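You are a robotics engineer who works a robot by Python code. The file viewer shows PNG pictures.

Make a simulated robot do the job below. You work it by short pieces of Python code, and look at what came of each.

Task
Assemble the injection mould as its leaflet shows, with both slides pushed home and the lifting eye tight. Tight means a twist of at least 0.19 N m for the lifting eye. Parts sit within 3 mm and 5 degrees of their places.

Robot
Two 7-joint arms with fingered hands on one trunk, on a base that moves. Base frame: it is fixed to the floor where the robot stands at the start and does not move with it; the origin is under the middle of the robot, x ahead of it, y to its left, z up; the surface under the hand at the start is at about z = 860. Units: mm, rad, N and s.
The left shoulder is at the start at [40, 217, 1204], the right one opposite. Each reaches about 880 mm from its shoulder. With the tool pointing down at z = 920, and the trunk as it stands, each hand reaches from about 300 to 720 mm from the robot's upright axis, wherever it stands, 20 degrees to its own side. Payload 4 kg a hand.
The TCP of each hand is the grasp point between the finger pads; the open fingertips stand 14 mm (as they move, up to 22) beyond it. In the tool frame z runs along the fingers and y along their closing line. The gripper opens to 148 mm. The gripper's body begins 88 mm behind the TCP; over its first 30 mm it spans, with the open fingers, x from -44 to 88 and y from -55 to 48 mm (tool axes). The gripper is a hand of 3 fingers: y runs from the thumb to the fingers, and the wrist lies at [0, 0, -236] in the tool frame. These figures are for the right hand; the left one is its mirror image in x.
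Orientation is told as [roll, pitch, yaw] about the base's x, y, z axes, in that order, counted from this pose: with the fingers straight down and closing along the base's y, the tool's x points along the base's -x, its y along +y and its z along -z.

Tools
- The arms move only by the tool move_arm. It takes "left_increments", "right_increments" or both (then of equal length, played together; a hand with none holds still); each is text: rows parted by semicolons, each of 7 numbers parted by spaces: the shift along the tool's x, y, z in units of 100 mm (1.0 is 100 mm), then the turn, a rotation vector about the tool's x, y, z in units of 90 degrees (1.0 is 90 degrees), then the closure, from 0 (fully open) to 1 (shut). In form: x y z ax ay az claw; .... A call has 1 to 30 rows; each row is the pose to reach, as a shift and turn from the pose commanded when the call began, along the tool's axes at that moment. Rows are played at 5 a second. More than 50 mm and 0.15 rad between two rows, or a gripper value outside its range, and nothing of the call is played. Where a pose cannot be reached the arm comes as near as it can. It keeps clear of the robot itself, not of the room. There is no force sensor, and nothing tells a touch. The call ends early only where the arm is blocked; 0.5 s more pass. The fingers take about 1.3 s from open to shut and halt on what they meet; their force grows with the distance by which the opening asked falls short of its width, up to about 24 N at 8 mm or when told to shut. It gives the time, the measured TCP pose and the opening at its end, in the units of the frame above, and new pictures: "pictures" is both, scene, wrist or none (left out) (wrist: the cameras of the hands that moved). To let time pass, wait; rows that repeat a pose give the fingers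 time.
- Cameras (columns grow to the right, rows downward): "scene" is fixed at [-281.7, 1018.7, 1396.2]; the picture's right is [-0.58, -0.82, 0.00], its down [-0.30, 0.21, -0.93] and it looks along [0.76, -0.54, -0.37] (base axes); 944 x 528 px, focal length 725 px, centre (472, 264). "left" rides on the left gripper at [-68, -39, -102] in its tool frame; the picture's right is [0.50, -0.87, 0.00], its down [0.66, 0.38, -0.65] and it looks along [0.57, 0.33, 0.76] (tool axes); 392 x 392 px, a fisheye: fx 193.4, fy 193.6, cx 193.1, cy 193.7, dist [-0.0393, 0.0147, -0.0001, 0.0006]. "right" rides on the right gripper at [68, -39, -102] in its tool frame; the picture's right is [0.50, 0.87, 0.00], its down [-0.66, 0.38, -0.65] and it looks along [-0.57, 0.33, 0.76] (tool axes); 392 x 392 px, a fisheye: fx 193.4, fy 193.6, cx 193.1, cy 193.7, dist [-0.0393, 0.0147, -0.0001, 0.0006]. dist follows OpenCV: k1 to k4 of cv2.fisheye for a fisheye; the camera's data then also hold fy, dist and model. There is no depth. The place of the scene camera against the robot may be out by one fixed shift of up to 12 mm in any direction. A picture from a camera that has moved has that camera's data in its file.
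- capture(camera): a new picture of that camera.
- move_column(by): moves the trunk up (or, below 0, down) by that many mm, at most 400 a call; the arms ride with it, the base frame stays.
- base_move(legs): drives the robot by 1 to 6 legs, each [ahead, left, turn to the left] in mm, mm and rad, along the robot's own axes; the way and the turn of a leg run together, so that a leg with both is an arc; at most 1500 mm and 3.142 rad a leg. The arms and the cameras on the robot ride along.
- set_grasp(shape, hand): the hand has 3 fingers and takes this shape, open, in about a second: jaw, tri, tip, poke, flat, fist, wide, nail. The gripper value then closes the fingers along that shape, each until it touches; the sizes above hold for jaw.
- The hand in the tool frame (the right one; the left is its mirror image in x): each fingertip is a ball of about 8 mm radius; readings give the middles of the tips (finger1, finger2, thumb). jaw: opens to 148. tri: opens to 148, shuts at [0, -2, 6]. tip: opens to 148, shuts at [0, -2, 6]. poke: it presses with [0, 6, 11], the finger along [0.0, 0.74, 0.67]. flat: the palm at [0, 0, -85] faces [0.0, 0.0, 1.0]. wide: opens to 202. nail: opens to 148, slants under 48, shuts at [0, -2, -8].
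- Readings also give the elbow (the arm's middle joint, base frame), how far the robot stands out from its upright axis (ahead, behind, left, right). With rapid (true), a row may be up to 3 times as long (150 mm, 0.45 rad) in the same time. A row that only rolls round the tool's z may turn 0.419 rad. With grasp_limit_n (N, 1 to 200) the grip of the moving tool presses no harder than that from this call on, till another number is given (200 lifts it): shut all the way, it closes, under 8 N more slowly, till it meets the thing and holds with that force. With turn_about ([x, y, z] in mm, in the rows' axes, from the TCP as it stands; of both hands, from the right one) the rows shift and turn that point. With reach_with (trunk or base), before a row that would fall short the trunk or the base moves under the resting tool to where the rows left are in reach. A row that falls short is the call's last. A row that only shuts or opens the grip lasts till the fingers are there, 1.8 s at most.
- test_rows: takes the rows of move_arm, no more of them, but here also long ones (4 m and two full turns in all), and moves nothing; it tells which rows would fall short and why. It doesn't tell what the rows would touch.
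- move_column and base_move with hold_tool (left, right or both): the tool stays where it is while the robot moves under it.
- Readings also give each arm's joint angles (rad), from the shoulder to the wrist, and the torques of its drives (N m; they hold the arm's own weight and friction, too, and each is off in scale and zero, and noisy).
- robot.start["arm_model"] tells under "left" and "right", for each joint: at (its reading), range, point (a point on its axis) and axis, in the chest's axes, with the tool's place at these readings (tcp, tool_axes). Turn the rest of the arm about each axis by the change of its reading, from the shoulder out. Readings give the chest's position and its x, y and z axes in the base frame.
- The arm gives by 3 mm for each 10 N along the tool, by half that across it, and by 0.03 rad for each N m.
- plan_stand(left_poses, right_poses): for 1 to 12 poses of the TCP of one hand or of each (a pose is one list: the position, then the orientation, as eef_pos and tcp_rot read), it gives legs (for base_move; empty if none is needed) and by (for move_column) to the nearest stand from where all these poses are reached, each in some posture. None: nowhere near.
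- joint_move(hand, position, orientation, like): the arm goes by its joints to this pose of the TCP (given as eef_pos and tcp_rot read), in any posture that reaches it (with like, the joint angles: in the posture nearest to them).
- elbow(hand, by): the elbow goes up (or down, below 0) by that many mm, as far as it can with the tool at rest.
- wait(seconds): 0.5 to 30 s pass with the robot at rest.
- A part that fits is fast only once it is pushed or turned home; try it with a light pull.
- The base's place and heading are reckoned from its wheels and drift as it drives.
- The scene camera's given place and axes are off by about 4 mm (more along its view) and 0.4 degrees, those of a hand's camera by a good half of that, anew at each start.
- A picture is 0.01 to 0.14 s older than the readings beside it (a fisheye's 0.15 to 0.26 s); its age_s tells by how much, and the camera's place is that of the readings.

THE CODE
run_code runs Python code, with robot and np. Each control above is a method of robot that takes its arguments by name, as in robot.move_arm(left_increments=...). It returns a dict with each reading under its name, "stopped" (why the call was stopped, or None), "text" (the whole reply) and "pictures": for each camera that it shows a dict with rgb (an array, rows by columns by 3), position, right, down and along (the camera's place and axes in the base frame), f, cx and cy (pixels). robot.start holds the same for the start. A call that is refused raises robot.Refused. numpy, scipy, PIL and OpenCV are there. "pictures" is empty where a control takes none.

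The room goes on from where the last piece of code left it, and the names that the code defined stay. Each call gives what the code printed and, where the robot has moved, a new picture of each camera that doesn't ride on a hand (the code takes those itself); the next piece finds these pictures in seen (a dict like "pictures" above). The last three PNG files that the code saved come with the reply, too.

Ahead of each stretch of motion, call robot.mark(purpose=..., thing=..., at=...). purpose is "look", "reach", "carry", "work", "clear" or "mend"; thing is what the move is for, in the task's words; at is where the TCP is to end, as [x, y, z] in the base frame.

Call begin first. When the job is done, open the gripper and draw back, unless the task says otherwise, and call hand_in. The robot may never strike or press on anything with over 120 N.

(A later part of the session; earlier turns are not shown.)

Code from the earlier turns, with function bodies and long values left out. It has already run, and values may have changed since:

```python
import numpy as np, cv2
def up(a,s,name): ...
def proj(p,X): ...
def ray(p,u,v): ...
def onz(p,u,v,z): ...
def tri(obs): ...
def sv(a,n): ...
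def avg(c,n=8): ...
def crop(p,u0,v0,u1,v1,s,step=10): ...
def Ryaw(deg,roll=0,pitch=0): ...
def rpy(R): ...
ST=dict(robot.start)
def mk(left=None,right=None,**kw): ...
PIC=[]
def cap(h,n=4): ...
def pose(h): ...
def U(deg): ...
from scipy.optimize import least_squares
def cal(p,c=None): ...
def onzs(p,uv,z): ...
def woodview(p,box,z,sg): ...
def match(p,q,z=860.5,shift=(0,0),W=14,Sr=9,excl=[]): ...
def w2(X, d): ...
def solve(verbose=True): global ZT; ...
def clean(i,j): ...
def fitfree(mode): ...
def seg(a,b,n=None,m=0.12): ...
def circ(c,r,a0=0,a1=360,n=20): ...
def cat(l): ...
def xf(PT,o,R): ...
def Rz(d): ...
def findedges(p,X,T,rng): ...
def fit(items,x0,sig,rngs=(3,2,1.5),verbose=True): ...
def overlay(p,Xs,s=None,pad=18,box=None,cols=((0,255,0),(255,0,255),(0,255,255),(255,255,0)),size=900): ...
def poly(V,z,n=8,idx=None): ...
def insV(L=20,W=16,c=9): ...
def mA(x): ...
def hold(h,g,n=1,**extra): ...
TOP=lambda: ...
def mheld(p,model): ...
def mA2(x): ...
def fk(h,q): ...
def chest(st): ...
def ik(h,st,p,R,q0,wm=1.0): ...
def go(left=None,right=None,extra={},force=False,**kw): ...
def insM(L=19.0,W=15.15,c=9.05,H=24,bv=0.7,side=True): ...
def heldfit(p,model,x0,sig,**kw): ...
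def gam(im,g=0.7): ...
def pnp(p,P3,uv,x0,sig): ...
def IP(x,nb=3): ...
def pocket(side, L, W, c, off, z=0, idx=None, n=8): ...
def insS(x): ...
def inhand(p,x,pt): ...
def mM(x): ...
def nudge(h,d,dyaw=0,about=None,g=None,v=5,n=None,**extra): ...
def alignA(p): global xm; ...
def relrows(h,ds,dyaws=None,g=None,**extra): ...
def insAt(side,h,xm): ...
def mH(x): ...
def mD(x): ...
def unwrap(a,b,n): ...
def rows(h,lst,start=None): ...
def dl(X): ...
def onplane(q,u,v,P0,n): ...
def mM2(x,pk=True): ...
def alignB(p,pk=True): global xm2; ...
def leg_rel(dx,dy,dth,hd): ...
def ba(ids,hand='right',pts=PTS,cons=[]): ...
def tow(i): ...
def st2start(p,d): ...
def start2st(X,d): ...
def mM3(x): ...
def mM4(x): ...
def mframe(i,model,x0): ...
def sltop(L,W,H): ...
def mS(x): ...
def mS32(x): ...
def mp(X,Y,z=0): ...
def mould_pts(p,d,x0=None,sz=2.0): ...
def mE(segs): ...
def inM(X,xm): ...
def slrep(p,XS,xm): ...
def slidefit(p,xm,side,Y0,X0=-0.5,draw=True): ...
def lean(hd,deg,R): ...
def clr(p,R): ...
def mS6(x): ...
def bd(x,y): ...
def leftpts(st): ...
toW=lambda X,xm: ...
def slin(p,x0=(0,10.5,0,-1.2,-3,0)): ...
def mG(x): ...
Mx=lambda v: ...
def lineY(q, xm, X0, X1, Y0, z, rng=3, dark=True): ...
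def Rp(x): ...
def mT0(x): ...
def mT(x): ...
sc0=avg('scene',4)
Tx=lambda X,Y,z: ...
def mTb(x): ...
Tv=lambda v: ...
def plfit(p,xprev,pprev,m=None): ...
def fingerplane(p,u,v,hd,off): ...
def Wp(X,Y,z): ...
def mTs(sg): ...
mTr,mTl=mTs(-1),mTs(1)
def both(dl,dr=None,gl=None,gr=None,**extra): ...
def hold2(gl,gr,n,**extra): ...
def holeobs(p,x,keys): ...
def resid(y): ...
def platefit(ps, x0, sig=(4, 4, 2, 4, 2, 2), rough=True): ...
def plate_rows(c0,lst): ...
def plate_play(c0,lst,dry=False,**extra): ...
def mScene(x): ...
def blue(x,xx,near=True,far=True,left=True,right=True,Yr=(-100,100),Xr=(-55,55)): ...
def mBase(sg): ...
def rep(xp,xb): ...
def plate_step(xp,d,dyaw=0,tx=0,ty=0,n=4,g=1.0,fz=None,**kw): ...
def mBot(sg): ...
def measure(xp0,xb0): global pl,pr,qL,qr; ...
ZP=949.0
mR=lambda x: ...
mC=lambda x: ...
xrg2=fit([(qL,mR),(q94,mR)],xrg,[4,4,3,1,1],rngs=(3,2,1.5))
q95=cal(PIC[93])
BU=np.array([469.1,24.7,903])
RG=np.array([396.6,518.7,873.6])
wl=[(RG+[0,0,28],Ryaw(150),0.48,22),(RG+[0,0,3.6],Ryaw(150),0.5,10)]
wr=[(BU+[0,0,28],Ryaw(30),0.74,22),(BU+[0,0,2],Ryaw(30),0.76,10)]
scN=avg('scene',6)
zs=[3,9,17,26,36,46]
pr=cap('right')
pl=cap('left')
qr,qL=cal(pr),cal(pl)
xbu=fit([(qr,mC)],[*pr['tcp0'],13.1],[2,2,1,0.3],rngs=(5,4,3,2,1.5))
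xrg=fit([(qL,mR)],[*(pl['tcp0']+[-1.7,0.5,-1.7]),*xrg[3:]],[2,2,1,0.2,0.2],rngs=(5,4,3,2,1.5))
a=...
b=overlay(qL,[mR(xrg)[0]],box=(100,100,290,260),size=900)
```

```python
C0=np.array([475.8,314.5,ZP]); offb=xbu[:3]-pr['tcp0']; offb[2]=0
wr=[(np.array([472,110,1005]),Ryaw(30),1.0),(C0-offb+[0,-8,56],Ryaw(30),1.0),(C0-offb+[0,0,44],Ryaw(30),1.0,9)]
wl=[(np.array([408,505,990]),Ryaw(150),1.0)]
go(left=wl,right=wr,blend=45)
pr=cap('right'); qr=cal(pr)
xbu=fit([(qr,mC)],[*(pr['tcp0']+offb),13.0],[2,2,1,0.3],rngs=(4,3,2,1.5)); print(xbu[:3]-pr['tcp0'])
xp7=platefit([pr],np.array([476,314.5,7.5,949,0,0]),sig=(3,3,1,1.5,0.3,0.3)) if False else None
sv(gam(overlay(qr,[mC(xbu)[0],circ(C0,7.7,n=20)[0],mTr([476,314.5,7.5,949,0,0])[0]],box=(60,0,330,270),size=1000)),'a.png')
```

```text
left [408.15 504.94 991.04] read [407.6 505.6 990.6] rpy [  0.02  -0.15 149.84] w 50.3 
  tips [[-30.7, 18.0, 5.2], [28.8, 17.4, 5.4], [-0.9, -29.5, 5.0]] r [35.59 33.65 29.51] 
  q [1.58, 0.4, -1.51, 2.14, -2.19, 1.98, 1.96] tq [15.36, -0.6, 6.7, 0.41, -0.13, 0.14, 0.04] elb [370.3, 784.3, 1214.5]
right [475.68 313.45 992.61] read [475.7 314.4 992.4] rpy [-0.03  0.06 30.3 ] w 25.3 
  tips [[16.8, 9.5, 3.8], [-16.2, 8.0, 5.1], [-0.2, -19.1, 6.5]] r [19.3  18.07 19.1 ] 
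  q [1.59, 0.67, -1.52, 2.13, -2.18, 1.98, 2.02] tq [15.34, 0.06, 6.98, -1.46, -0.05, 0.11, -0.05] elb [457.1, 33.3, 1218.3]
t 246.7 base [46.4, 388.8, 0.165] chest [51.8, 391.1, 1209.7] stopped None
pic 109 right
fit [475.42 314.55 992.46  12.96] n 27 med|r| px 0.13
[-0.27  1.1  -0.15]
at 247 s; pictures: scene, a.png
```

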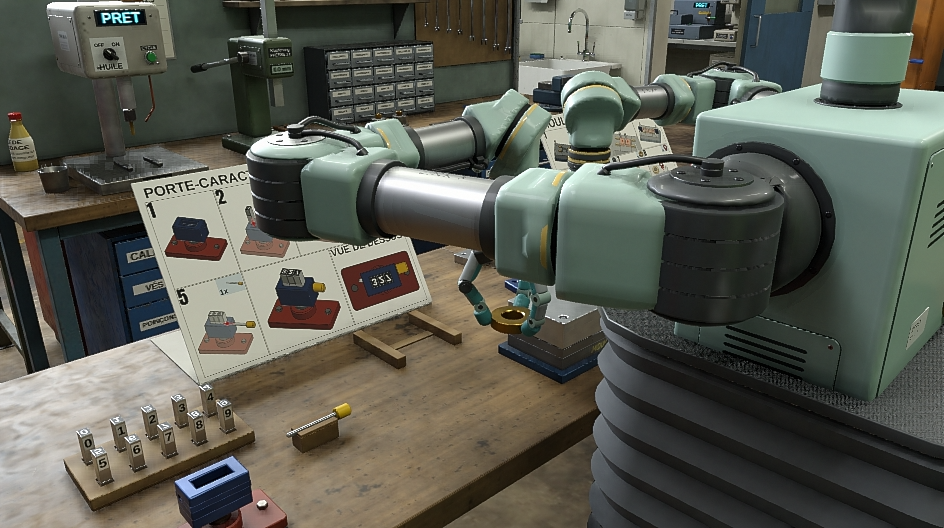

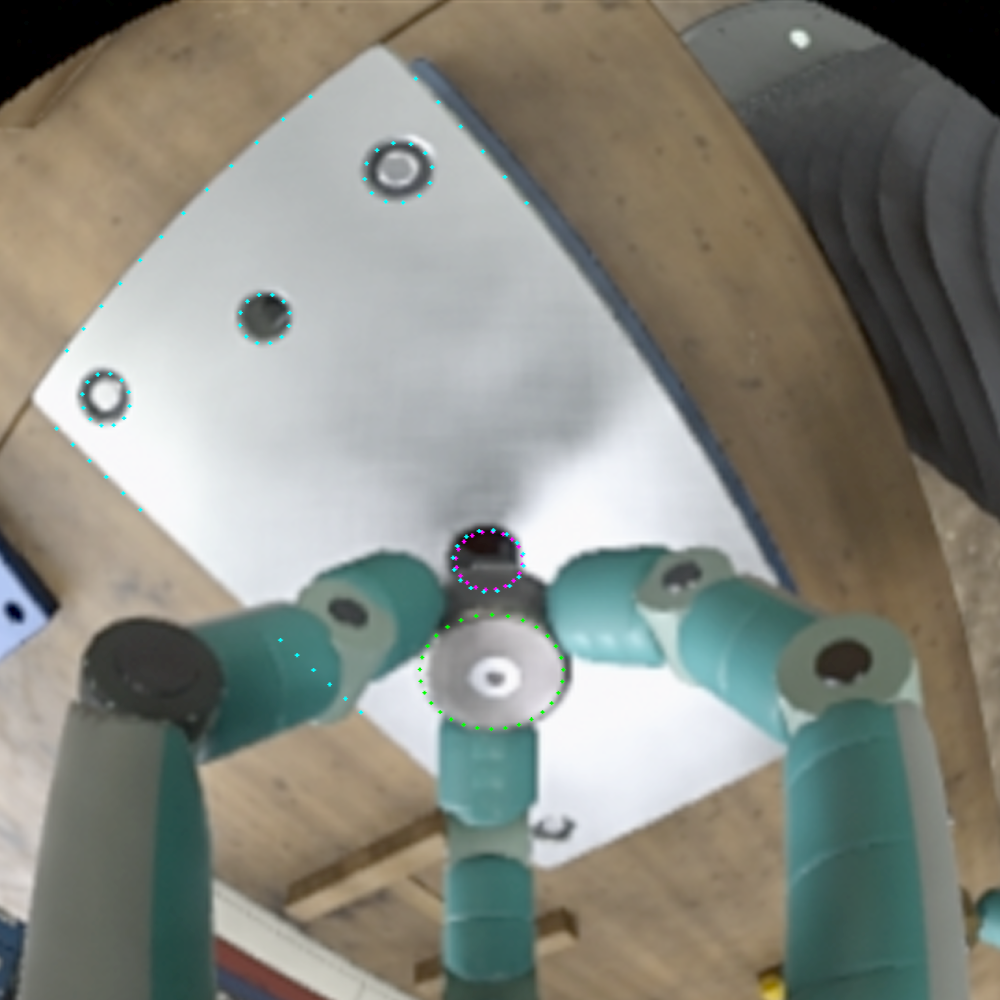

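```python
def mTop(x):
    l=[seg([55,-100,0],[55,-55,0],8),seg([-55,-70,0],[-55,0,0],10),seg([-50,-105.2,0],[50,-105.2,0],12),seg([-55,70,0],[-55,100,0],4),seg([-50,105.2,0],[30,105.2,0],8),circ([0.1,-75,0],5.5,n=16),circ([-39.9,-80.6,0],6.4,n=12),circ([40,-89.5,0],6.4,n=12)]
    return xf(cat(l),[x[0],x[1],x[3]],Rp(x))
xp7=fit([(qr,mTop)],[476,314.5,7.5,949,0,0],[2,2,1,1.5,0.2,0.2],rngs=(3,2,1.5))
hd=240
mA=lambda x:circ([x[0],x[1],xp7[3]],x[2],hd-100,hd+100,n=20)
xh=fit([(qr,mA)],[*xp7[:2],8],[1.5,1.5,0.4],rngs=(2.5,2,1.5))
print('bush - plate centre',xbu[:3]-xp7[[0,1,3]],'bush-hole',xbu[:2]-xh[:2],'tilt',np.degrees(rpy(pr['R0'])))
sv(gam(overlay(qr,[mC(xbu)[0],mA(xh)[0],circ(xbu[:3]+[0,0,-15.5],13.8,n=24)[0],circ(xbu[:3]+[0,0,-32],6.5,n=16)[0]],box=(160,130,225,205),size=900)),'a.png')
```

```text
fit [476.12 313.84   7.37 948.53  -0.     0.06] n 80 med|r| px 0.13
fit [476.44 313.35   8.06] n 20 med|r| px 0.17
bush - plate centre [-0.7   0.71 43.93] bush-hole [-1.03  1.2 ] tilt [-0.03  0.06 30.3 ]
at 247 s; pictures: a.png
```

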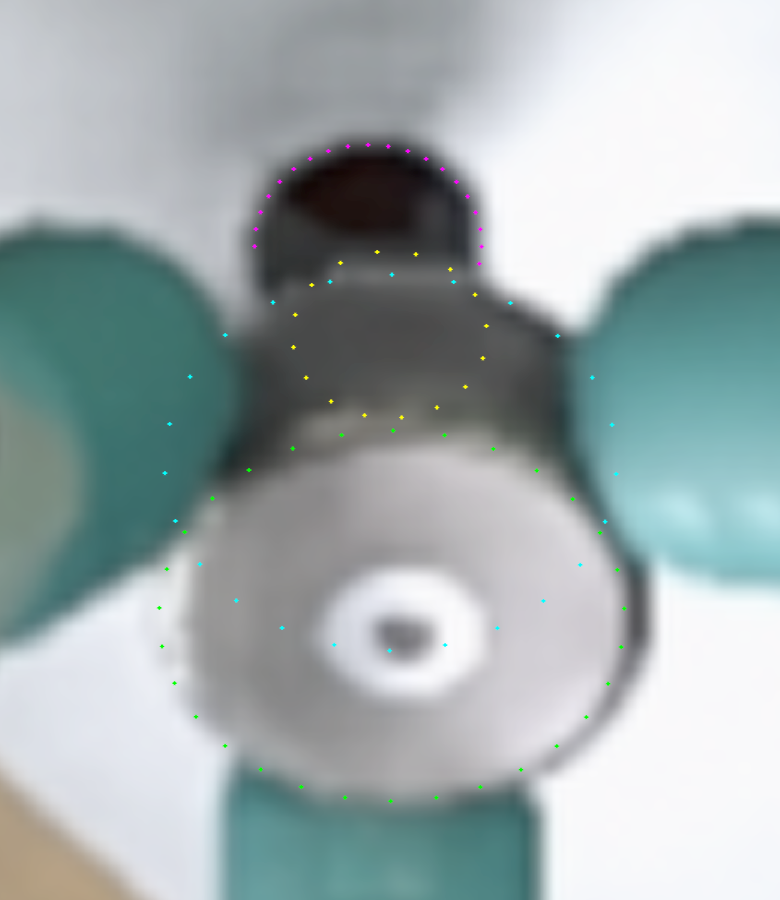

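```python
def blob(p,u,v,rad=4.5,bright=True):
    g=cv2.cvtColor(p['rgb'],cv2.COLOR_RGB2GRAY).astype(float); 
    for _ in range(4):
        yy,xx=np.mgrid[int(v)-12:int(v)+13,int(u)-12:int(u)+13]; d=np.hypot(xx-u,yy-v); w=g[yy,xx]*(1 if bright else -1)
        ring=np.median(w[(d>rad)&(d<rad+1.5)]); ww=np.clip(w-ring,0,None)*(d<=rad); u,v=(ww*xx).sum()/ww.sum(),(ww*yy).sum()/ww.sum()
    return u,v
u,v=blob(pr,193.7,182.9,3.2,False); B=onz(qr,u,v,pr['tcp0'][2]-0.3); d=0.5*(xp7[:2]+xh[:2])-B[:2]; print(u,v,B,d)
relrows('right',[[d[0]*.7,d[1]*.7,-3],[d[0],d[1],-6],[d[0],d[1],-8.5]],g=1.0)
pr=cap('right'); qr=cal(pr)
xp7=fit([(qr,mTop)],xp7,[2,2,1,1.5,0.2,0.2],rngs=(3,2,1.5))
u,v=blob(pr,u,v,3.2,False); B=onz(qr,u,v,pr['tcp0'][2]-0.3); print(u,v,'bush-plate',B-xp7[[0,1,3]])
sv(gam(overlay(qr,[circ(xp7[[0,1,3]],8,n=24)[0],circ(B+[0,0,-15.5],13.8,n=24)[0],circ(B,13,n=24)[0]],box=(160,130,225,205),size=800)),'a.png')
```

```text
193.35977066411849 183.18346870520784 [475.45 315.61 992.31] [ 0.83 -2.02]
right [476.15 311.92 983.67] read [475.3 310.7 984.8] rpy [ 0.05  0.14 30.16] w 25.3 
  tips [[18.5, 8.6, 3.7], [-16.2, 8.0, 5.1], [-0.2, -19.1, 6.5]] r [20.4  18.07 19.1 ] 
  q [1.57, 0.67, -1.53, 2.13, -2.19, 1.96, 2.03] tq [14.73, 0.7, 6.76, -0.75, -0.16, -0.01, 0.06] elb [457.3, 31.3, 1212.9]
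t 247.7 base [46.4, 388.8, 0.165] chest [51.8, 391.0, 1209.7] stopped None
moved [ 0.47 -1.54 -8.94]
pic 110 right
fit [475.37 314.24   7.34 946.54   0.11   0.19] n 80 med|r| px 0.13
192.94967613353265 182.67688091679122 bush-plate [ 0.58 -0.67 36.83]
at 248 s; pictures: scene, a.png
```

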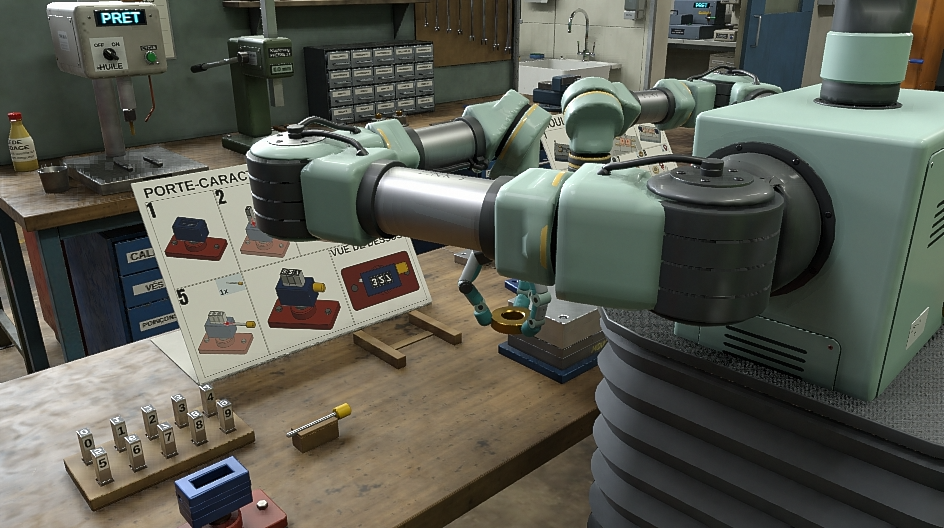

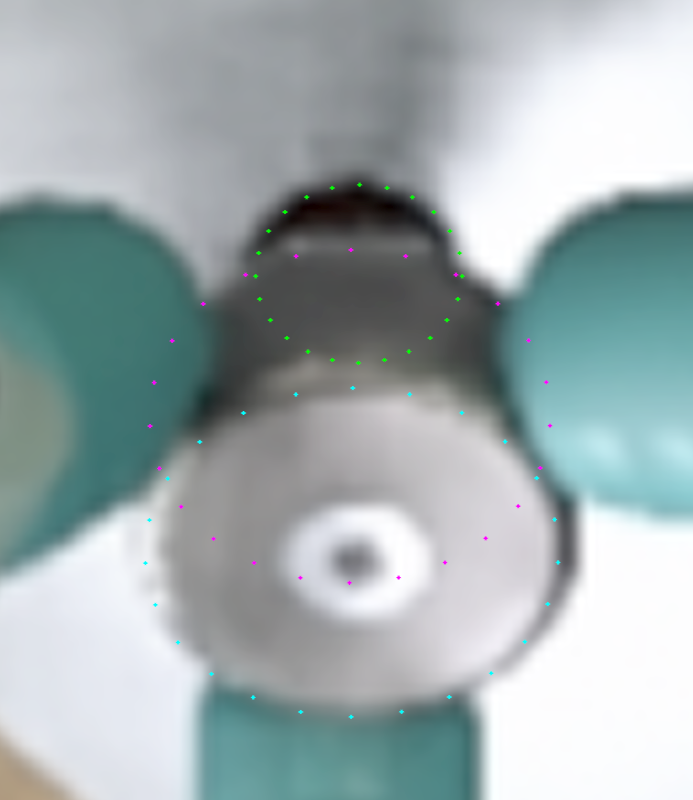

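```python
z0=pose('right')[0][2]
relrows('right',[[-0.2,0.3,-3],[-0.3,0.4,-6.5],[-0.3,0.4,-10],[-0.3,0.4,-13]],g=1.0)
def bushrep():
    global pr,qr,xp7,u,v
    pr=cap('right'); qr=cal(pr)
    xp7=fit([(qr,mTop)],xp7,[2,2,1,1.5,0.2,0.2],rngs=(4,3,2,1.5))
    u,v=blob(pr,u,v,3.2,False); B=onz(qr,u,v,pr['tcp0'][2]-0.3); print(u,v,'bush-plate',B-xp7[[0,1,3]]); return B-xp7[[0,1,3]]
h=bushrep()
if h[2]<27 and abs(v-182.7)<1.2:
    dz=h[2]-15.5+1.5
    relrows('right',[[0,0,-dz*0.4],[0,0,-dz*0.75],[0,0,-dz]],g=1.0); h=bushrep()
sv(gam(overlay(qr,[circ(xp7[[0,1,3]],13.8,n=24)[0]],box=(140,120,245,215),size=800)),'a.png')
```

```text
right [475.73 313.14 975.45] read [476.7 312.5 975.9] rpy [ 0.01 -0.2  30.15] w 25.5 
  tips [[18.7, 9.6, 3.0], [-16.2, 8.0, 5.1], [-0.2, -19.1, 6.5]] r [21.02 18.07 19.1 ] 
  q [1.55, 0.67, -1.53, 2.13, -2.21, 1.95, 2.04] tq [11.99, -1.27, 4.96, -0.23, 0.47, -0.04, 0.04] elb [457.4, 31.3, 1203.1]
t 248.9 base [46.4, 388.8, 0.165] chest [51.8, 390.7, 1209.7] stopped None
moved [-0.42  1.23 -8.23]
pic 111 right
fit [475.27 314.13   7.18 948.31   0.08   0.27] n 76 med|r| px 0.18
192.8140535372849 183.0774378585086 bush-plate [ 0.51  0.91 26.84]
right [476.67 314.57 964.01] read [476.4 312.8 963.3] rpy [-0.43 -0.34 30.12] w 26.1 
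  tips [[18.6, 9.0, 3.9], [-16.9, 6.8, 4.9], [-0.2, -19.1, 6.5]] r [20.66 18.22 19.1 ] 
  q [1.53, 0.67, -1.55, 2.13, -2.24, 1.94, 2.05] tq [11.03, -1.14, 3.76, -0.37, 0.49, -0.07, 0.03] elb [457.0, 36.0, 1201.9]
t 250.0 base [46.4, 388.8, 0.165] chest [51.9, 389.9, 1210.4] stopped None
moved [  0.94   1.42 -11.43]
pic 112 right
fit [476.22 315.17   7.37 949.23   0.02   0.26] n 76 med|r| px 0.20
192.38825591586328 182.76687116564418 bush-plate [ 0.61  0.93 14.48]
at 250 s; pictures: scene, a.png
```

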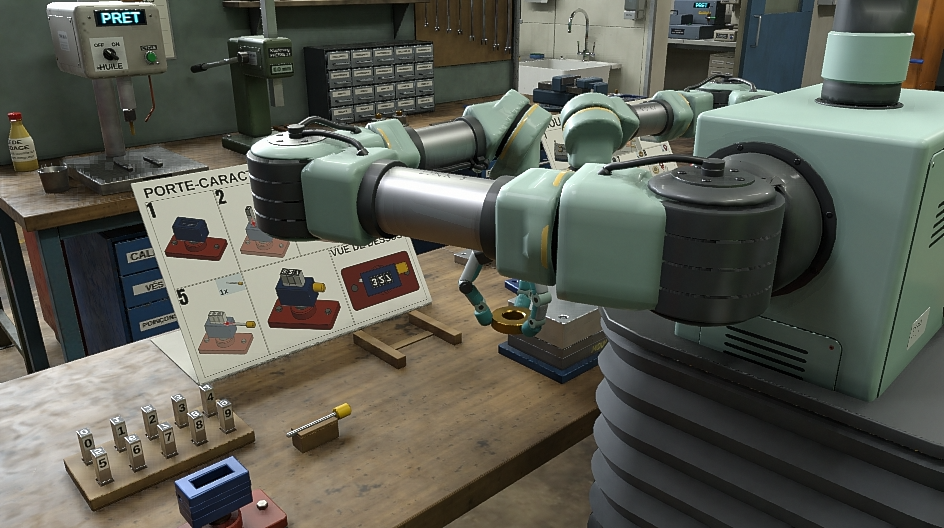

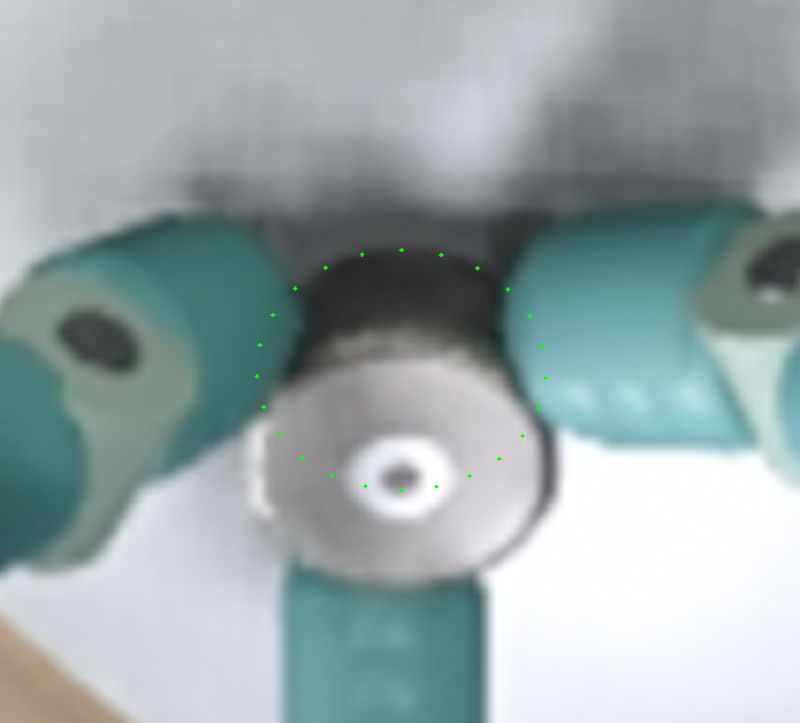

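```python
def rays_px(q,uu,vv): return np.array([ray(q,a,b) for a,b in zip(uu.ravel(),vv.ravel())])
def eye_sdf(Pl,g):
    # local coords: z=0 collar underside; g=[rc,hc,Rm,rt,zc,rs,Ls]
    rc,hc,Rm,rt,zc=g[:5]; x,y,z=Pl[...,0],Pl[...,1],Pl[...,2]; r=np.hypot(x,y)
    dx,dz=r-rc+0.7,np.abs(z-hc/2)-hc/2+0.7; d1=np.minimum(np.maximum(dx,dz),0)+np.hypot(np.maximum(dx,0),np.maximum(dz,0))-0.7
    d2=np.hypot(np.hypot(y,z-zc)-Rm,x)-rt
    return np.minimum(d1,d2)
class EV:
    def __init__(s,p,c,rad=30):
        q=cal(p) if p['hand']!='scene' else p; s.q=q; uv=proj(q,np.array([c]))[0]; dist=np.linalg.norm(c-q['position']); k=int(rad/dist*q['f']*1.15)+2
        H,W=q['rgb'].shape[:2]; s.box=(max(0,int(uv[0])-k),max(0,int(uv[1])-k),min(W,int(uv[0])+k),min(H,int(uv[1])+k))
        vv,uu=np.mgrid[s.box[1]:s.box[3],s.box[0]:s.box[2]]; s.sh=uu.shape; d=rays_px(q,uu,vv); s.d=d/np.linalg.norm(d,axis=1)[:,None]
        a=q['rgb'][vv,uu].reshape(-1,3).astype(float); red=(a[:,0]-a[:,1])/(a[:,0]+a[:,1]+8); s.a=a
        s.m=np.clip((red-0.14)/0.22,0,1); occ=((a[:,1]>a[:,0]*1.04)|(a.sum(1)<25)).reshape(s.sh); s.w=(~cv2.dilate(occ.astype(np.uint8),np.ones((3,3),np.uint8)).astype(bool)).ravel().astype(float); s.px=dist/q['f']; s.t=dist+np.linspace(-38,38,77)
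    def render(s,o,R,g):
        P=s.q['position']+s.d[:,None,:]*s.t[None,:,None]; D=eye_sdf((P-o)@R,g).min(1); return 1/(1+np.exp(np.clip(D/(0.4*s.px),-30,30)))
    def img(s,o,R,g,size=450):
        m=s.render(o,R,g).reshape(s.sh); k=size/max(s.sh); im=cv2.resize(gam(s.a.reshape(*s.sh,3).astype(np.uint8)),None,fx=k,fy=k,interpolation=cv2.INTER_CUBIC); mm=cv2.resize(m.astype(np.float32),None,fx=k,fy=k,interpolation=cv2.INTER_CUBIC)
        cv2.drawContours(im,cv2.findContours((mm>0.5).astype(np.uint8),cv2.RETR_LIST,cv2.CHAIN_APPROX_NONE)[0],-1,(0,255,0),1); out=np.zeros((size,size,3),np.uint8); out[:im.shape[0],:im.shape[1]]=im[:size,:size]; return out
c=np.array([522,29,908.]); views=[EV(PIC[i],c) for i in(93,101,103,105)]
def rs(y): return np.concatenate([(e.render(np.array([y[0]+d[0],y[1]+d[1],887.5]),Rz(y[2]),y[3:8])-e.m)*e.w for e,d in zip(views,y[8:].reshape(-1,2))]+[y[8:]/0.8])
s=least_squares(rs,np.r_[522,29,7,11,7,15,4.3,25,np.zeros(8)],diff_step=None,loss='soft_l1',f_scale=0.3,max_nfev=25); print(s.x)
ye=s.x
sv(np.hstack([e.img(np.array([ye[0]+d[0],ye[1]+d[1],887.5]),Rz(ye[2]),ye[3:8]) for e,d in zip(views,ye[8:].reshape(-1,2))]),'a.png')
sv(gam(crop(sc0,655,240,725,300,12,10)),'b.png')
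```

```text
[528.54  24.65   6.24  11.41   6.17  15.02   3.84  24.18  -0.    -0.18  -0.86  -0.2    0.     1.34   1.09   0.06]
at 250 s; pictures: a.png, b.png
```

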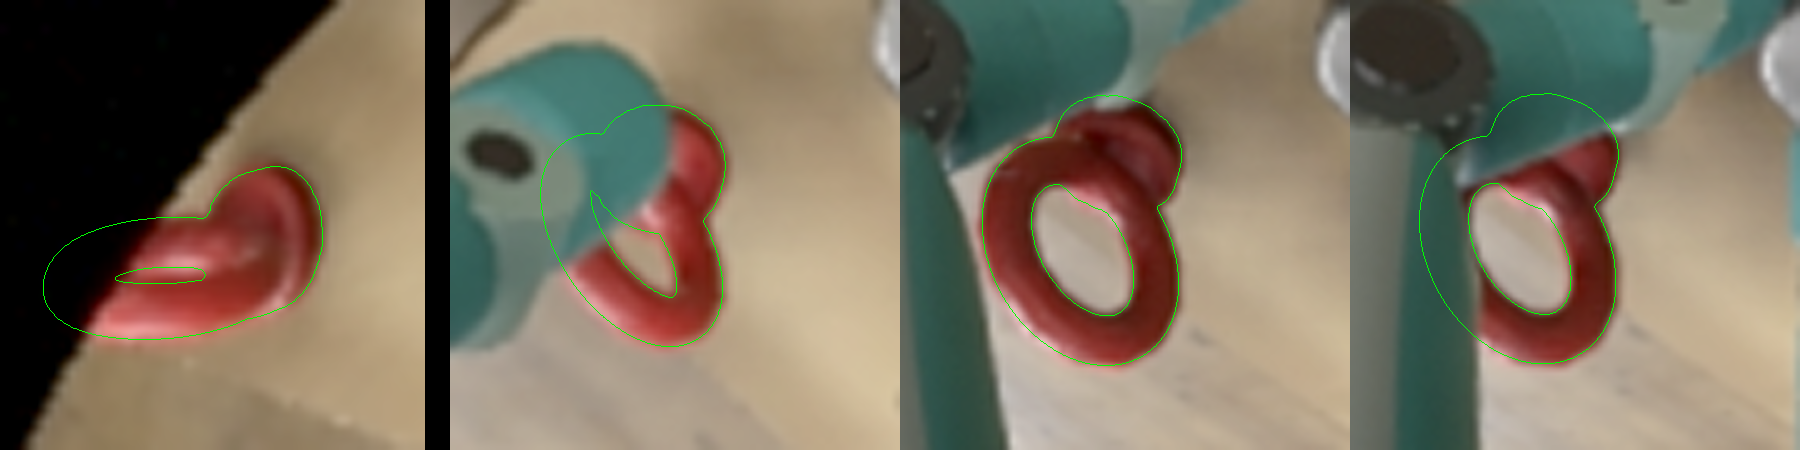

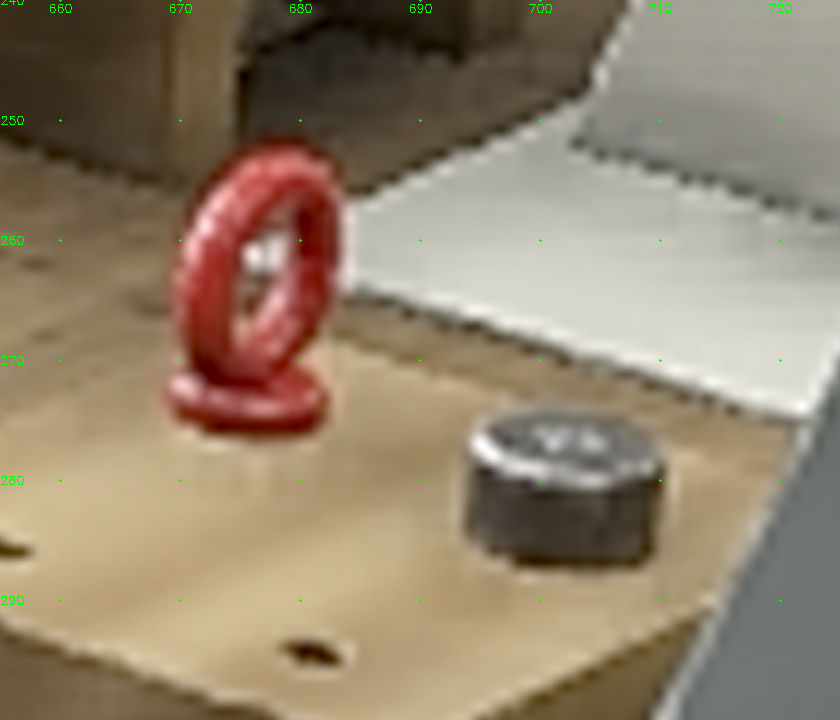

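```python
EY=np.array([528.5,24.7,887.5]); aE=6.2; ge=ye[3:8].copy()
robot.mark(purpose='clear',thing='sprue bush',at=[476,300,1010])
hold('right',0.76,1)
P,R=pose('right')
pl=cap('left'); qL=cal(pl); xrg=fit([(qL,mR)],[*(pl['tcp0']+[-1.9,0.1,-1.5]),28.8,14.4],[2,2,1,0.2,0.2],rngs=(4,3,2,1.5)); offr=xrg[:3]-pl['tcp0']; print(offr)
C0=np.array([475.8,314.4,ZP])
Ge=EY+U(aE-90)*12.5
wr=[(P+[0,-2,38],Ryaw(38),0.74,18),(np.array([505,150,1005]),Ryaw(112),0.68),(Ge+[0,0,85],Ryaw(176),0.62),(Ge+[0,0,66],Ryaw(aE+180),0.62,12)]
PL_=pose('left')[0]
wl=[(PL_+[3,-8,6],Ryaw(150),1.0,3),(C0-offr*[1,1,0]+[-3,8,50],Ryaw(150),1.0,16),(C0-offr*[1,1,0]+[0,0,37],Ryaw(150),1.0,5)]
ls=mk(left=wl,right=wr,blend=30); print(len(ls['left']),[round(np.linalg.norm((a[0]-b[0])[:2])) for a,b in zip(ls['left'],ls['right'])])
robot.mark(purpose='carry',thing='locating ring (right hand reaches for the lifting eye)',at=(C0+[0,0,15]).tolist())
go(left=wl,right=wr,blend=30)
pr=cap('right'); pl=cap('left'); qr,qL=cal(pr),cal(pl)
up(gam(np.hstack([pl['rgb'],pr['rgb']])),2.3,'a.png')
```

```text
right [474.78 314.87 960.63] read [473.7 313.5 959.7] rpy [-0.08  0.02 30.23] w 41.7 
  tips [[16.6, 7.7, 1.6], [-15.4, 10.4, 0.5], [0.2, -22.0, 1.6]] r [18.3  18.58 22.  ] 
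  q [1.52, 0.67, -1.55, 2.13, -2.24, 1.93, 2.05] tq [13.94, 0.72, 5.75, -0.76, -0.38, 0.11, 0.03] elb [453.9, 35.4, 1199.1]
t 251.7 base [46.3, 388.8, 0.165] chest [52.3, 390.1, 1210.2] stopped None
pic 113 left
fit [406.06 505.02 989.    28.89  14.16] n 48 med|r| px 0.32
[-1.96 -0.11 -1.63]
23 [201, 201, 209, 217, 226, 234, 238, 242, 246, 249, 253, 257, 261, 264, 268, 271, 275, 282, 291, 299, 308, 307, 307]
left [477.31 314.81 984.56] read [478.7 313.3 985. ] rpy [ -0.01   0.06 149.84] w 49.5 
  tips [[-31.1, 18.5, 6.3], [28.1, 17.6, 6.0], [0.4, -28.7, 5.1]] r [36.19 33.16 28.7 ] 
  q [1.59, -0.14, -1.55, 1.5, -2.18, 1.94, 1.88] tq [16.49, -0.15, 6.84, -0.33, -0.05, 0.03, -0.03] elb [411.1, 589.1, 1218.7]
right [531.44   9.51 951.84] read [531.4   7.8 951.9] rpy [  -0.29   -0.11 -173.88] w 75.3 
  tips [[39.5, 23.0, 6.3], [-39.0, 22.8, 5.4], [0.4, -45.2, 6.2]] r [45.71 45.18 45.2 ] 
  q [1.9, 1.32, -2.04, 1.85, -2.04, 1.69, -1.51] tq [9.31, -4.94, 6.86, -1.36, -0.02, -0.04, -0.03] elb [291.4, -137.0, 1236.0]
t 256.9 base [46.4, 388.8, 0.165] chest [52.3, 387.5, 1207.9] stopped None
pic 114 right
pic 115 left
at 257 s; pictures: scene, a.png
```

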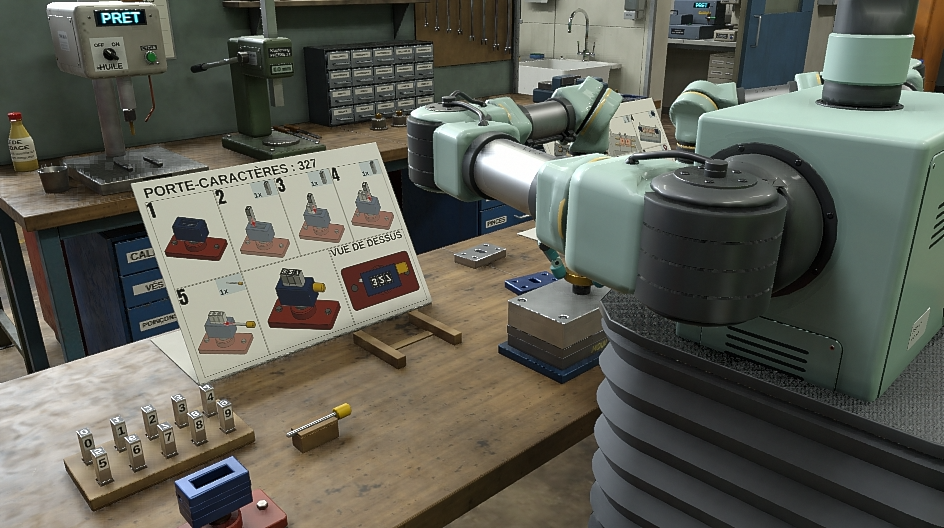

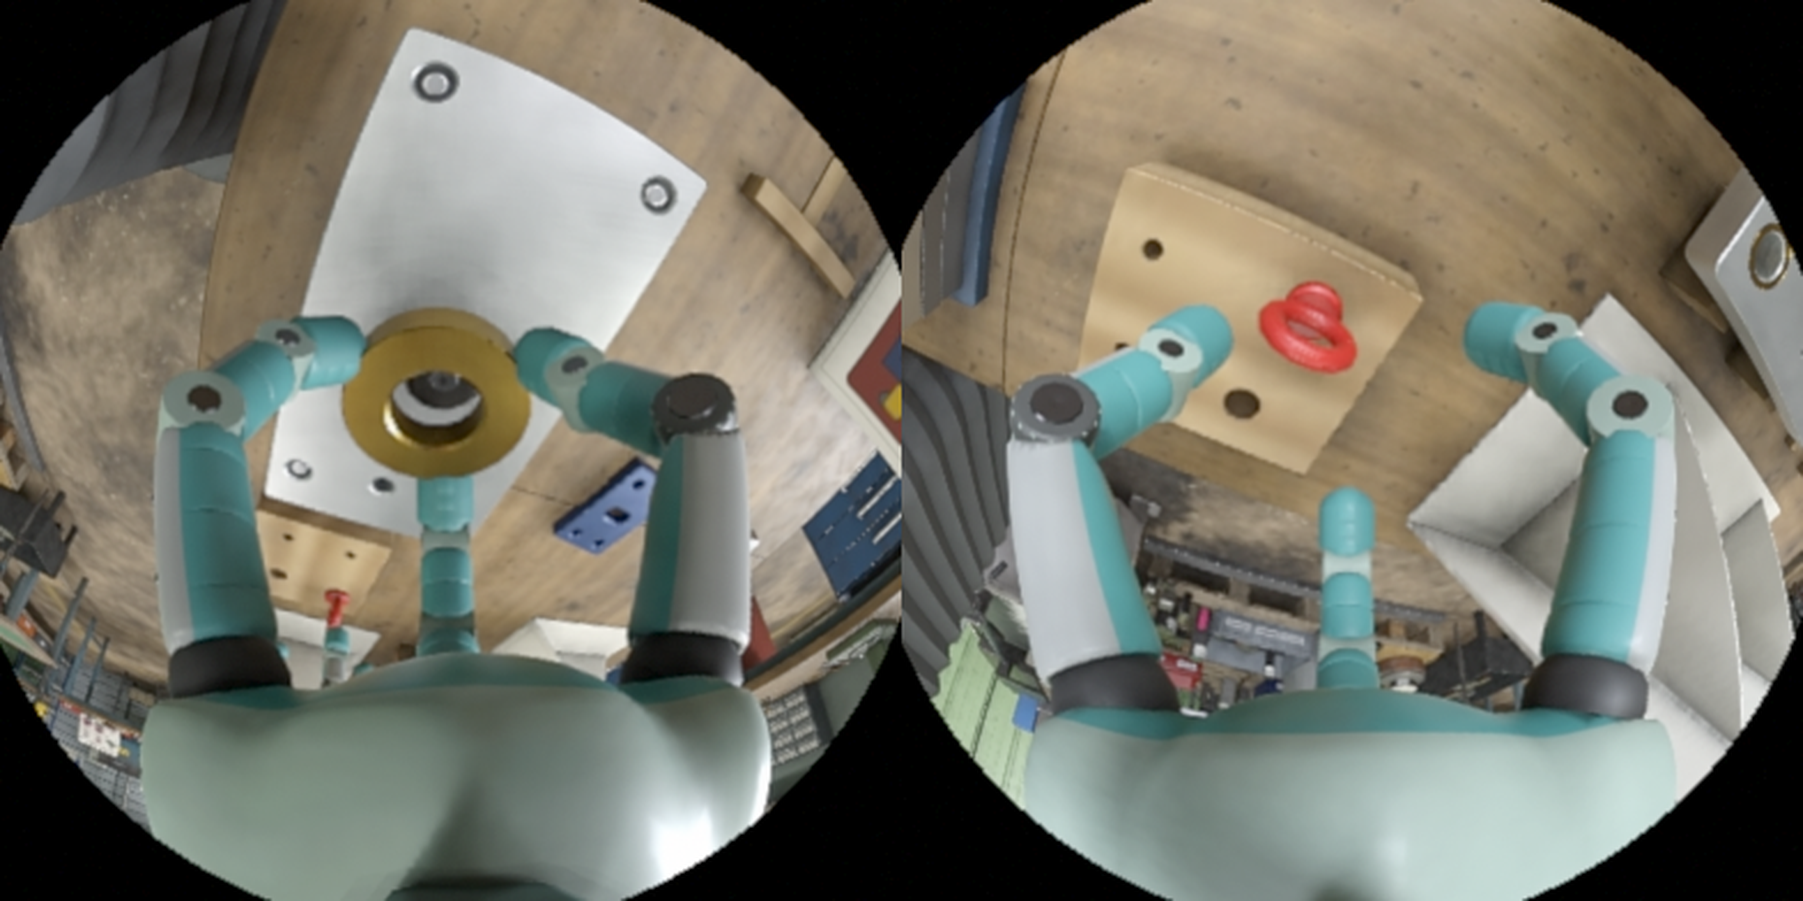

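```python
def mTopL(x):
    l=[seg([55,100,0],[55,35,0],10),seg([-55,100,0],[-55,25,0],10),seg([-50,105.2,0],[50,105.2,0],12),seg([-55,-100,0],[-55,-60,0],5),seg([-50,-105.2,0],[10,-105.2,0],6),circ([0.1,-75,0],5.5,n=12),circ([-39.9,89.4,0],6.4,n=12),circ([40,89.4,0],6.4,n=12)]
    return xf(cat(l),[x[0],x[1],x[3]],Rp(x))
def ringrep(x0):
    global xrg
    xq=fit([(qL,mTopL)],x0,[2,2,1,1.5,0.2,0.2],rngs=(4,3,2,1.5))
    xrg=fit([(qL,mR)],[*(pl['tcp0']+offr),28.8,14.4],[2,2,1,0.2,0.2],rngs=(4,3,2,1.5)); print('ring top - plate',xrg[:3]-xq[[0,1,3]],'ring-tcp',xrg[:3]-pl['tcp0']); return xq
xq=ringrep(np.array([475.8,314.4,7.4,949,0,0]))
bt=xq[[0,1,3]]+[0,0,15]
sv(gam(overlay(qL,[mR(xrg)[0],circ(bt,13.8,n=30)[0],bt[None]],box=(140,125,240,215),size=900)),'a.png')
scN=avg('scene',8); sv(gam(crop(scN,540,255,620,325,11,10)),'b.png')
```

```text
fit [476.76 314.52   6.83 947.15  -0.4    0.16] n 79 med|r| px 0.11
fit [474.85 313.69 982.37  28.83  14.14] n 49 med|r| px 0.33
ring top - plate [-1.92 -0.83 35.21] ring-tcp [-2.46 -1.12 -2.19]
at 257 s; pictures: a.png, b.png
```

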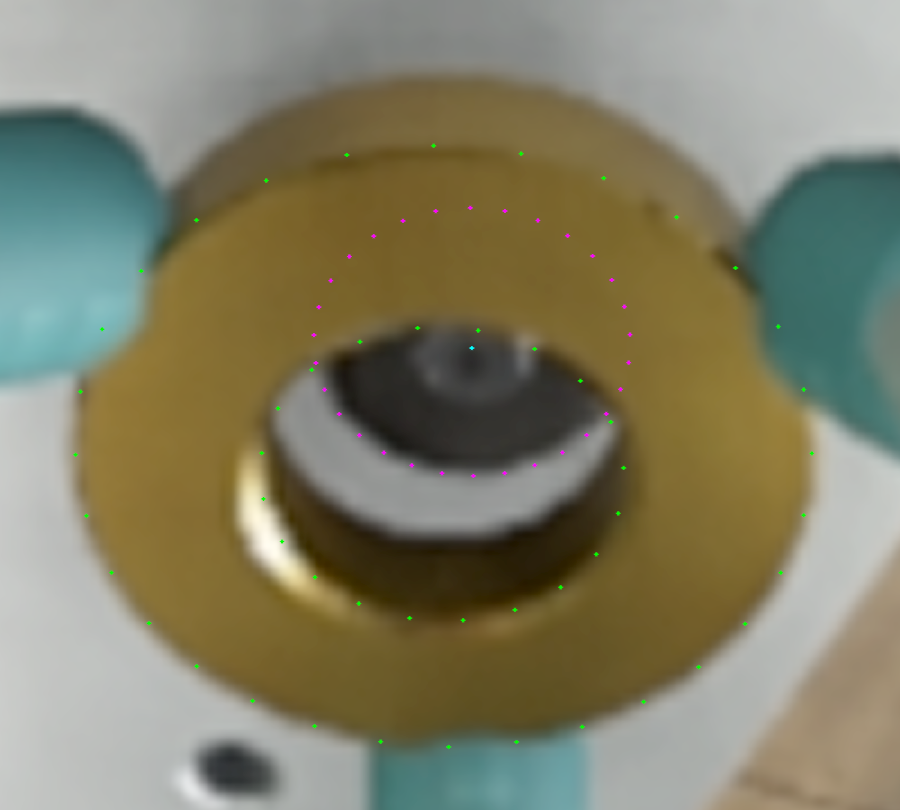

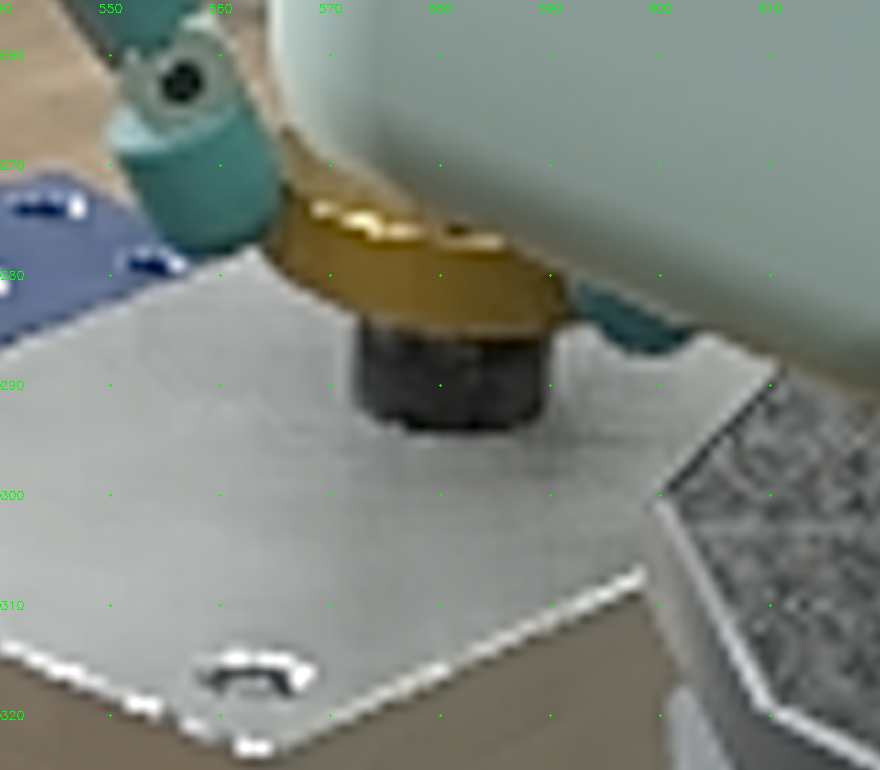

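```python
def bushL(xq):
    m=lambda x:circ([x[0],x[1],xq[3]+14.8],13.3,300-55,300+55,n=20)
    xb_=fit([(qL,m)],xq[:2],[1,1],rngs=(2.5,2,1.5),verbose=False); return xb_
b=bushL(xq); Bd=onz(qL,192.2,165.2,xq[3]+14.5); print(b,Bd,xq[:2])
tgt=(b+Bd[:2]+xq[:2])/3; d=tgt-xrg[:2]; print(d)
relrows('left',[[d[0]*.7,d[1]*.7,-1.5],[d[0],d[1],-3],[d[0],d[1],-4.2]],g=1.0)
pl=cap('left'); qL=cal(pl); xq=ringrep(xq); b=bushL(xq); print('ring-bush',xrg[:2]-b)
bt=xq[[0,1,3]]+[0,0,15]
sv(gam(overlay(qL,[mR(xrg)[0],circ(bt,13.8,n=30)[0],circ(xrg[:3]+[0,0,-13],14.4,n=30)[0],bt[None]],box=(140,125,240,215),size=900)),'a.png')
scN=avg('scene',8); sv(gam(crop(scN,540,255,620,325,11,10)),'b.png')
```

```text
[476.78 314.37] [477.51 312.89 961.65] [476.76 314.52]
[2.17 0.23]
left [480.04 315.1  981.88] read [480.1 315.4 981.2] rpy [ -0.08   0.11 149.75] w 49.5 
  tips [[-31.1, 18.5, 6.3], [28.8, 17.6, 5.6], [0.4, -28.7, 5.1]] r [36.19 33.75 28.7 ] 
  q [1.59, -0.14, -1.55, 1.49, -2.19, 1.93, 1.88] tq [16.21, 0.69, 7.07, 0.39, -0.12, -0.04, 0.07] elb [414.5, 589.1, 1211.9]
t 257.8 base [46.4, 388.8, 0.165] chest [52.2, 387.6, 1207.9] stopped None
moved [ 2.73  0.29 -2.68]
pic 116 left
fit [476.67 314.97   6.71 947.98  -0.41   0.26] n 79 med|r| px 0.12
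fit [477.69 314.03 979.7   28.82  14.16] n 49 med|r| px 0.31
ring top - plate [ 1.03 -0.94 31.73] ring-tcp [-2.35 -1.07 -2.17]
ring-bush [ 0.71 -0.67]
at 258 s; pictures: scene, a.png, b.png
```

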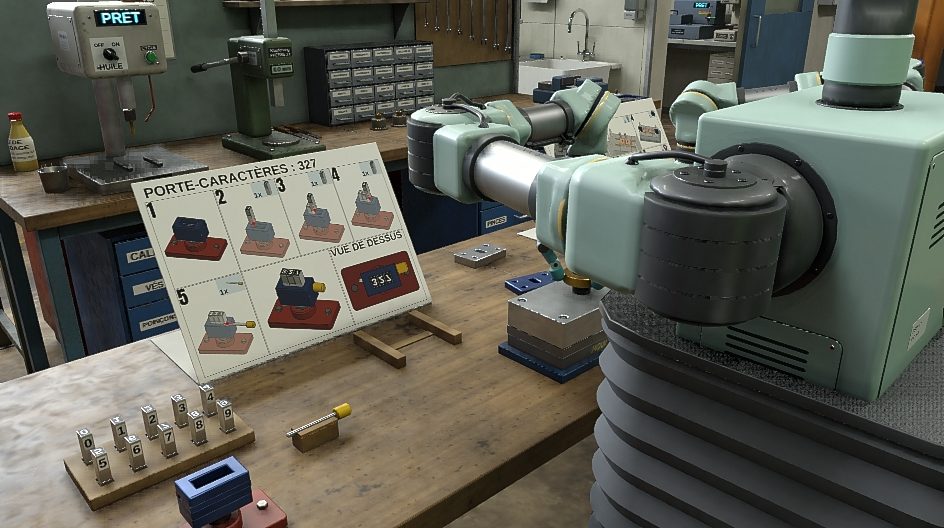

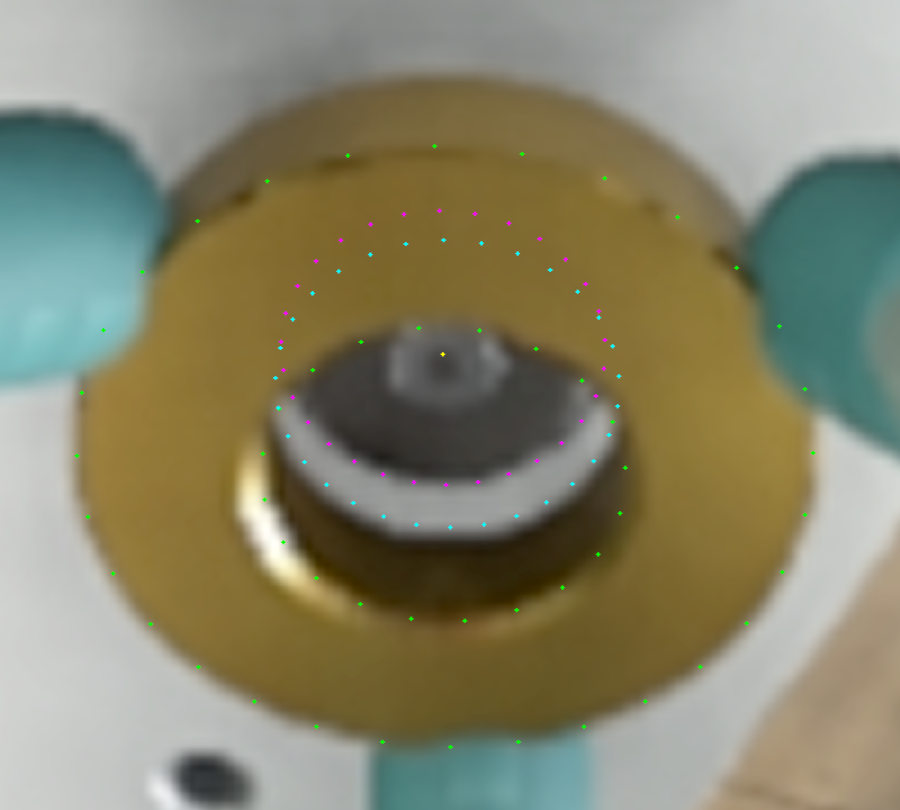

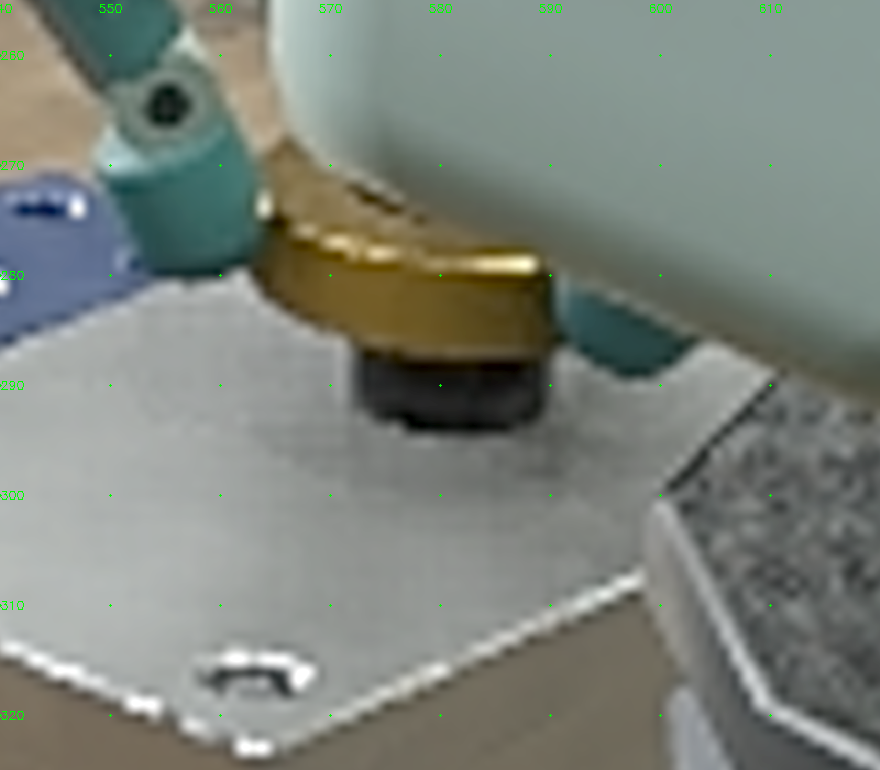

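```python
relrows('left',[[-0.4,0.4,-2],[-0.6,0.6,-4.5],[-0.6,0.6,-7],[-0.6,0.6,-10]],g=1.0)
pl=cap('left'); qL=cal(pl); xq=ringrep(xq); hgt=xrg[2]-xq[3]
if hgt<24.5 and ST['left_joint torques'][0]>13.5 and xrg[2]-pl['tcp0'][2]<-1:
    dz=hgt-12.7+0.3
    relrows('left',[[0,0,-dz*0.4],[0,0,-dz*0.75],[0,0,-dz]],g=1.0)
    pl=cap('left'); qL=cal(pl); xq=ringrep(xq)
bt=xq[[0,1,3]]+[0,0,15]
sv(gam(overlay(qL,[mR(xrg)[0],circ(bt,13.8,n=30)[0]],box=(140,125,240,215),size=900)),'a.png')
scN=avg('scene',8); sv(gam(crop(scN,540,255,620,325,11,10)),'b.png')
```

```text
left [478.51 315.42 970.83] read [480.2 315.3 971.5] rpy [ -0.09   0.16 149.82] w 49.5 
  tips [[-31.1, 18.5, 6.3], [28.8, 17.6, 5.6], [0.4, -28.7, 5.1]] r [36.19 33.75 28.7 ] 
  q [1.57, -0.14, -1.56, 1.5, -2.2, 1.92, 1.89] tq [16.24, -0.39, 6.78, 0.52, -0.1, 0.02, 0.13] elb [417.5, 589.0, 1209.7]
t 259.0 base [46.4, 388.8, 0.165] chest [52.2, 387.6, 1207.9] stopped None
moved [ -1.54   0.32 -11.05]
pic 117 left
fit [475.56 314.57   6.8  945.82  -0.44   0.31] n 79 med|r| px 0.15
fit [476.02 314.48 968.82  28.87  14.11] n 47 med|r| px 0.31
ring top - plate [ 0.46 -0.09 22.99] ring-tcp [-2.49 -0.94 -2.01]
left [478.67 315.54 963.77] read [479.7 314.9 962.8] rpy [  0.11   0.25 149.81] w 49.5 
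  tips [[-31.1, 18.5, 6.3], [28.8, 17.6, 5.6], [0.4, -28.7, 5.1]] r [36.19 33.75 28.7 ] 
  q [1.55, -0.14, -1.57, 1.5, -2.21, 1.9, 1.9] tq [13.87, -0.09, 5.09, 0.21, 0.15, 0.15, -0.01] elb [414.3, 588.4, 1201.0]
t 259.9 base [46.4, 388.8, 0.165] chest [50.5, 386.1, 1208.4] stopped None
moved [ 0.16  0.12 -7.06]
pic 118 left
fit [476.64 314.52   6.8  948.27  -0.53   0.38] n 76 med|r| px 0.09
fit [476.03 314.62 962.51  28.75  14.59] n 48 med|r| px 0.17
ring top - plate [-0.61  0.1  14.24] ring-tcp [-2.63 -0.92 -1.26]
at 260 s; pictures: scene, a.png, b.png
```

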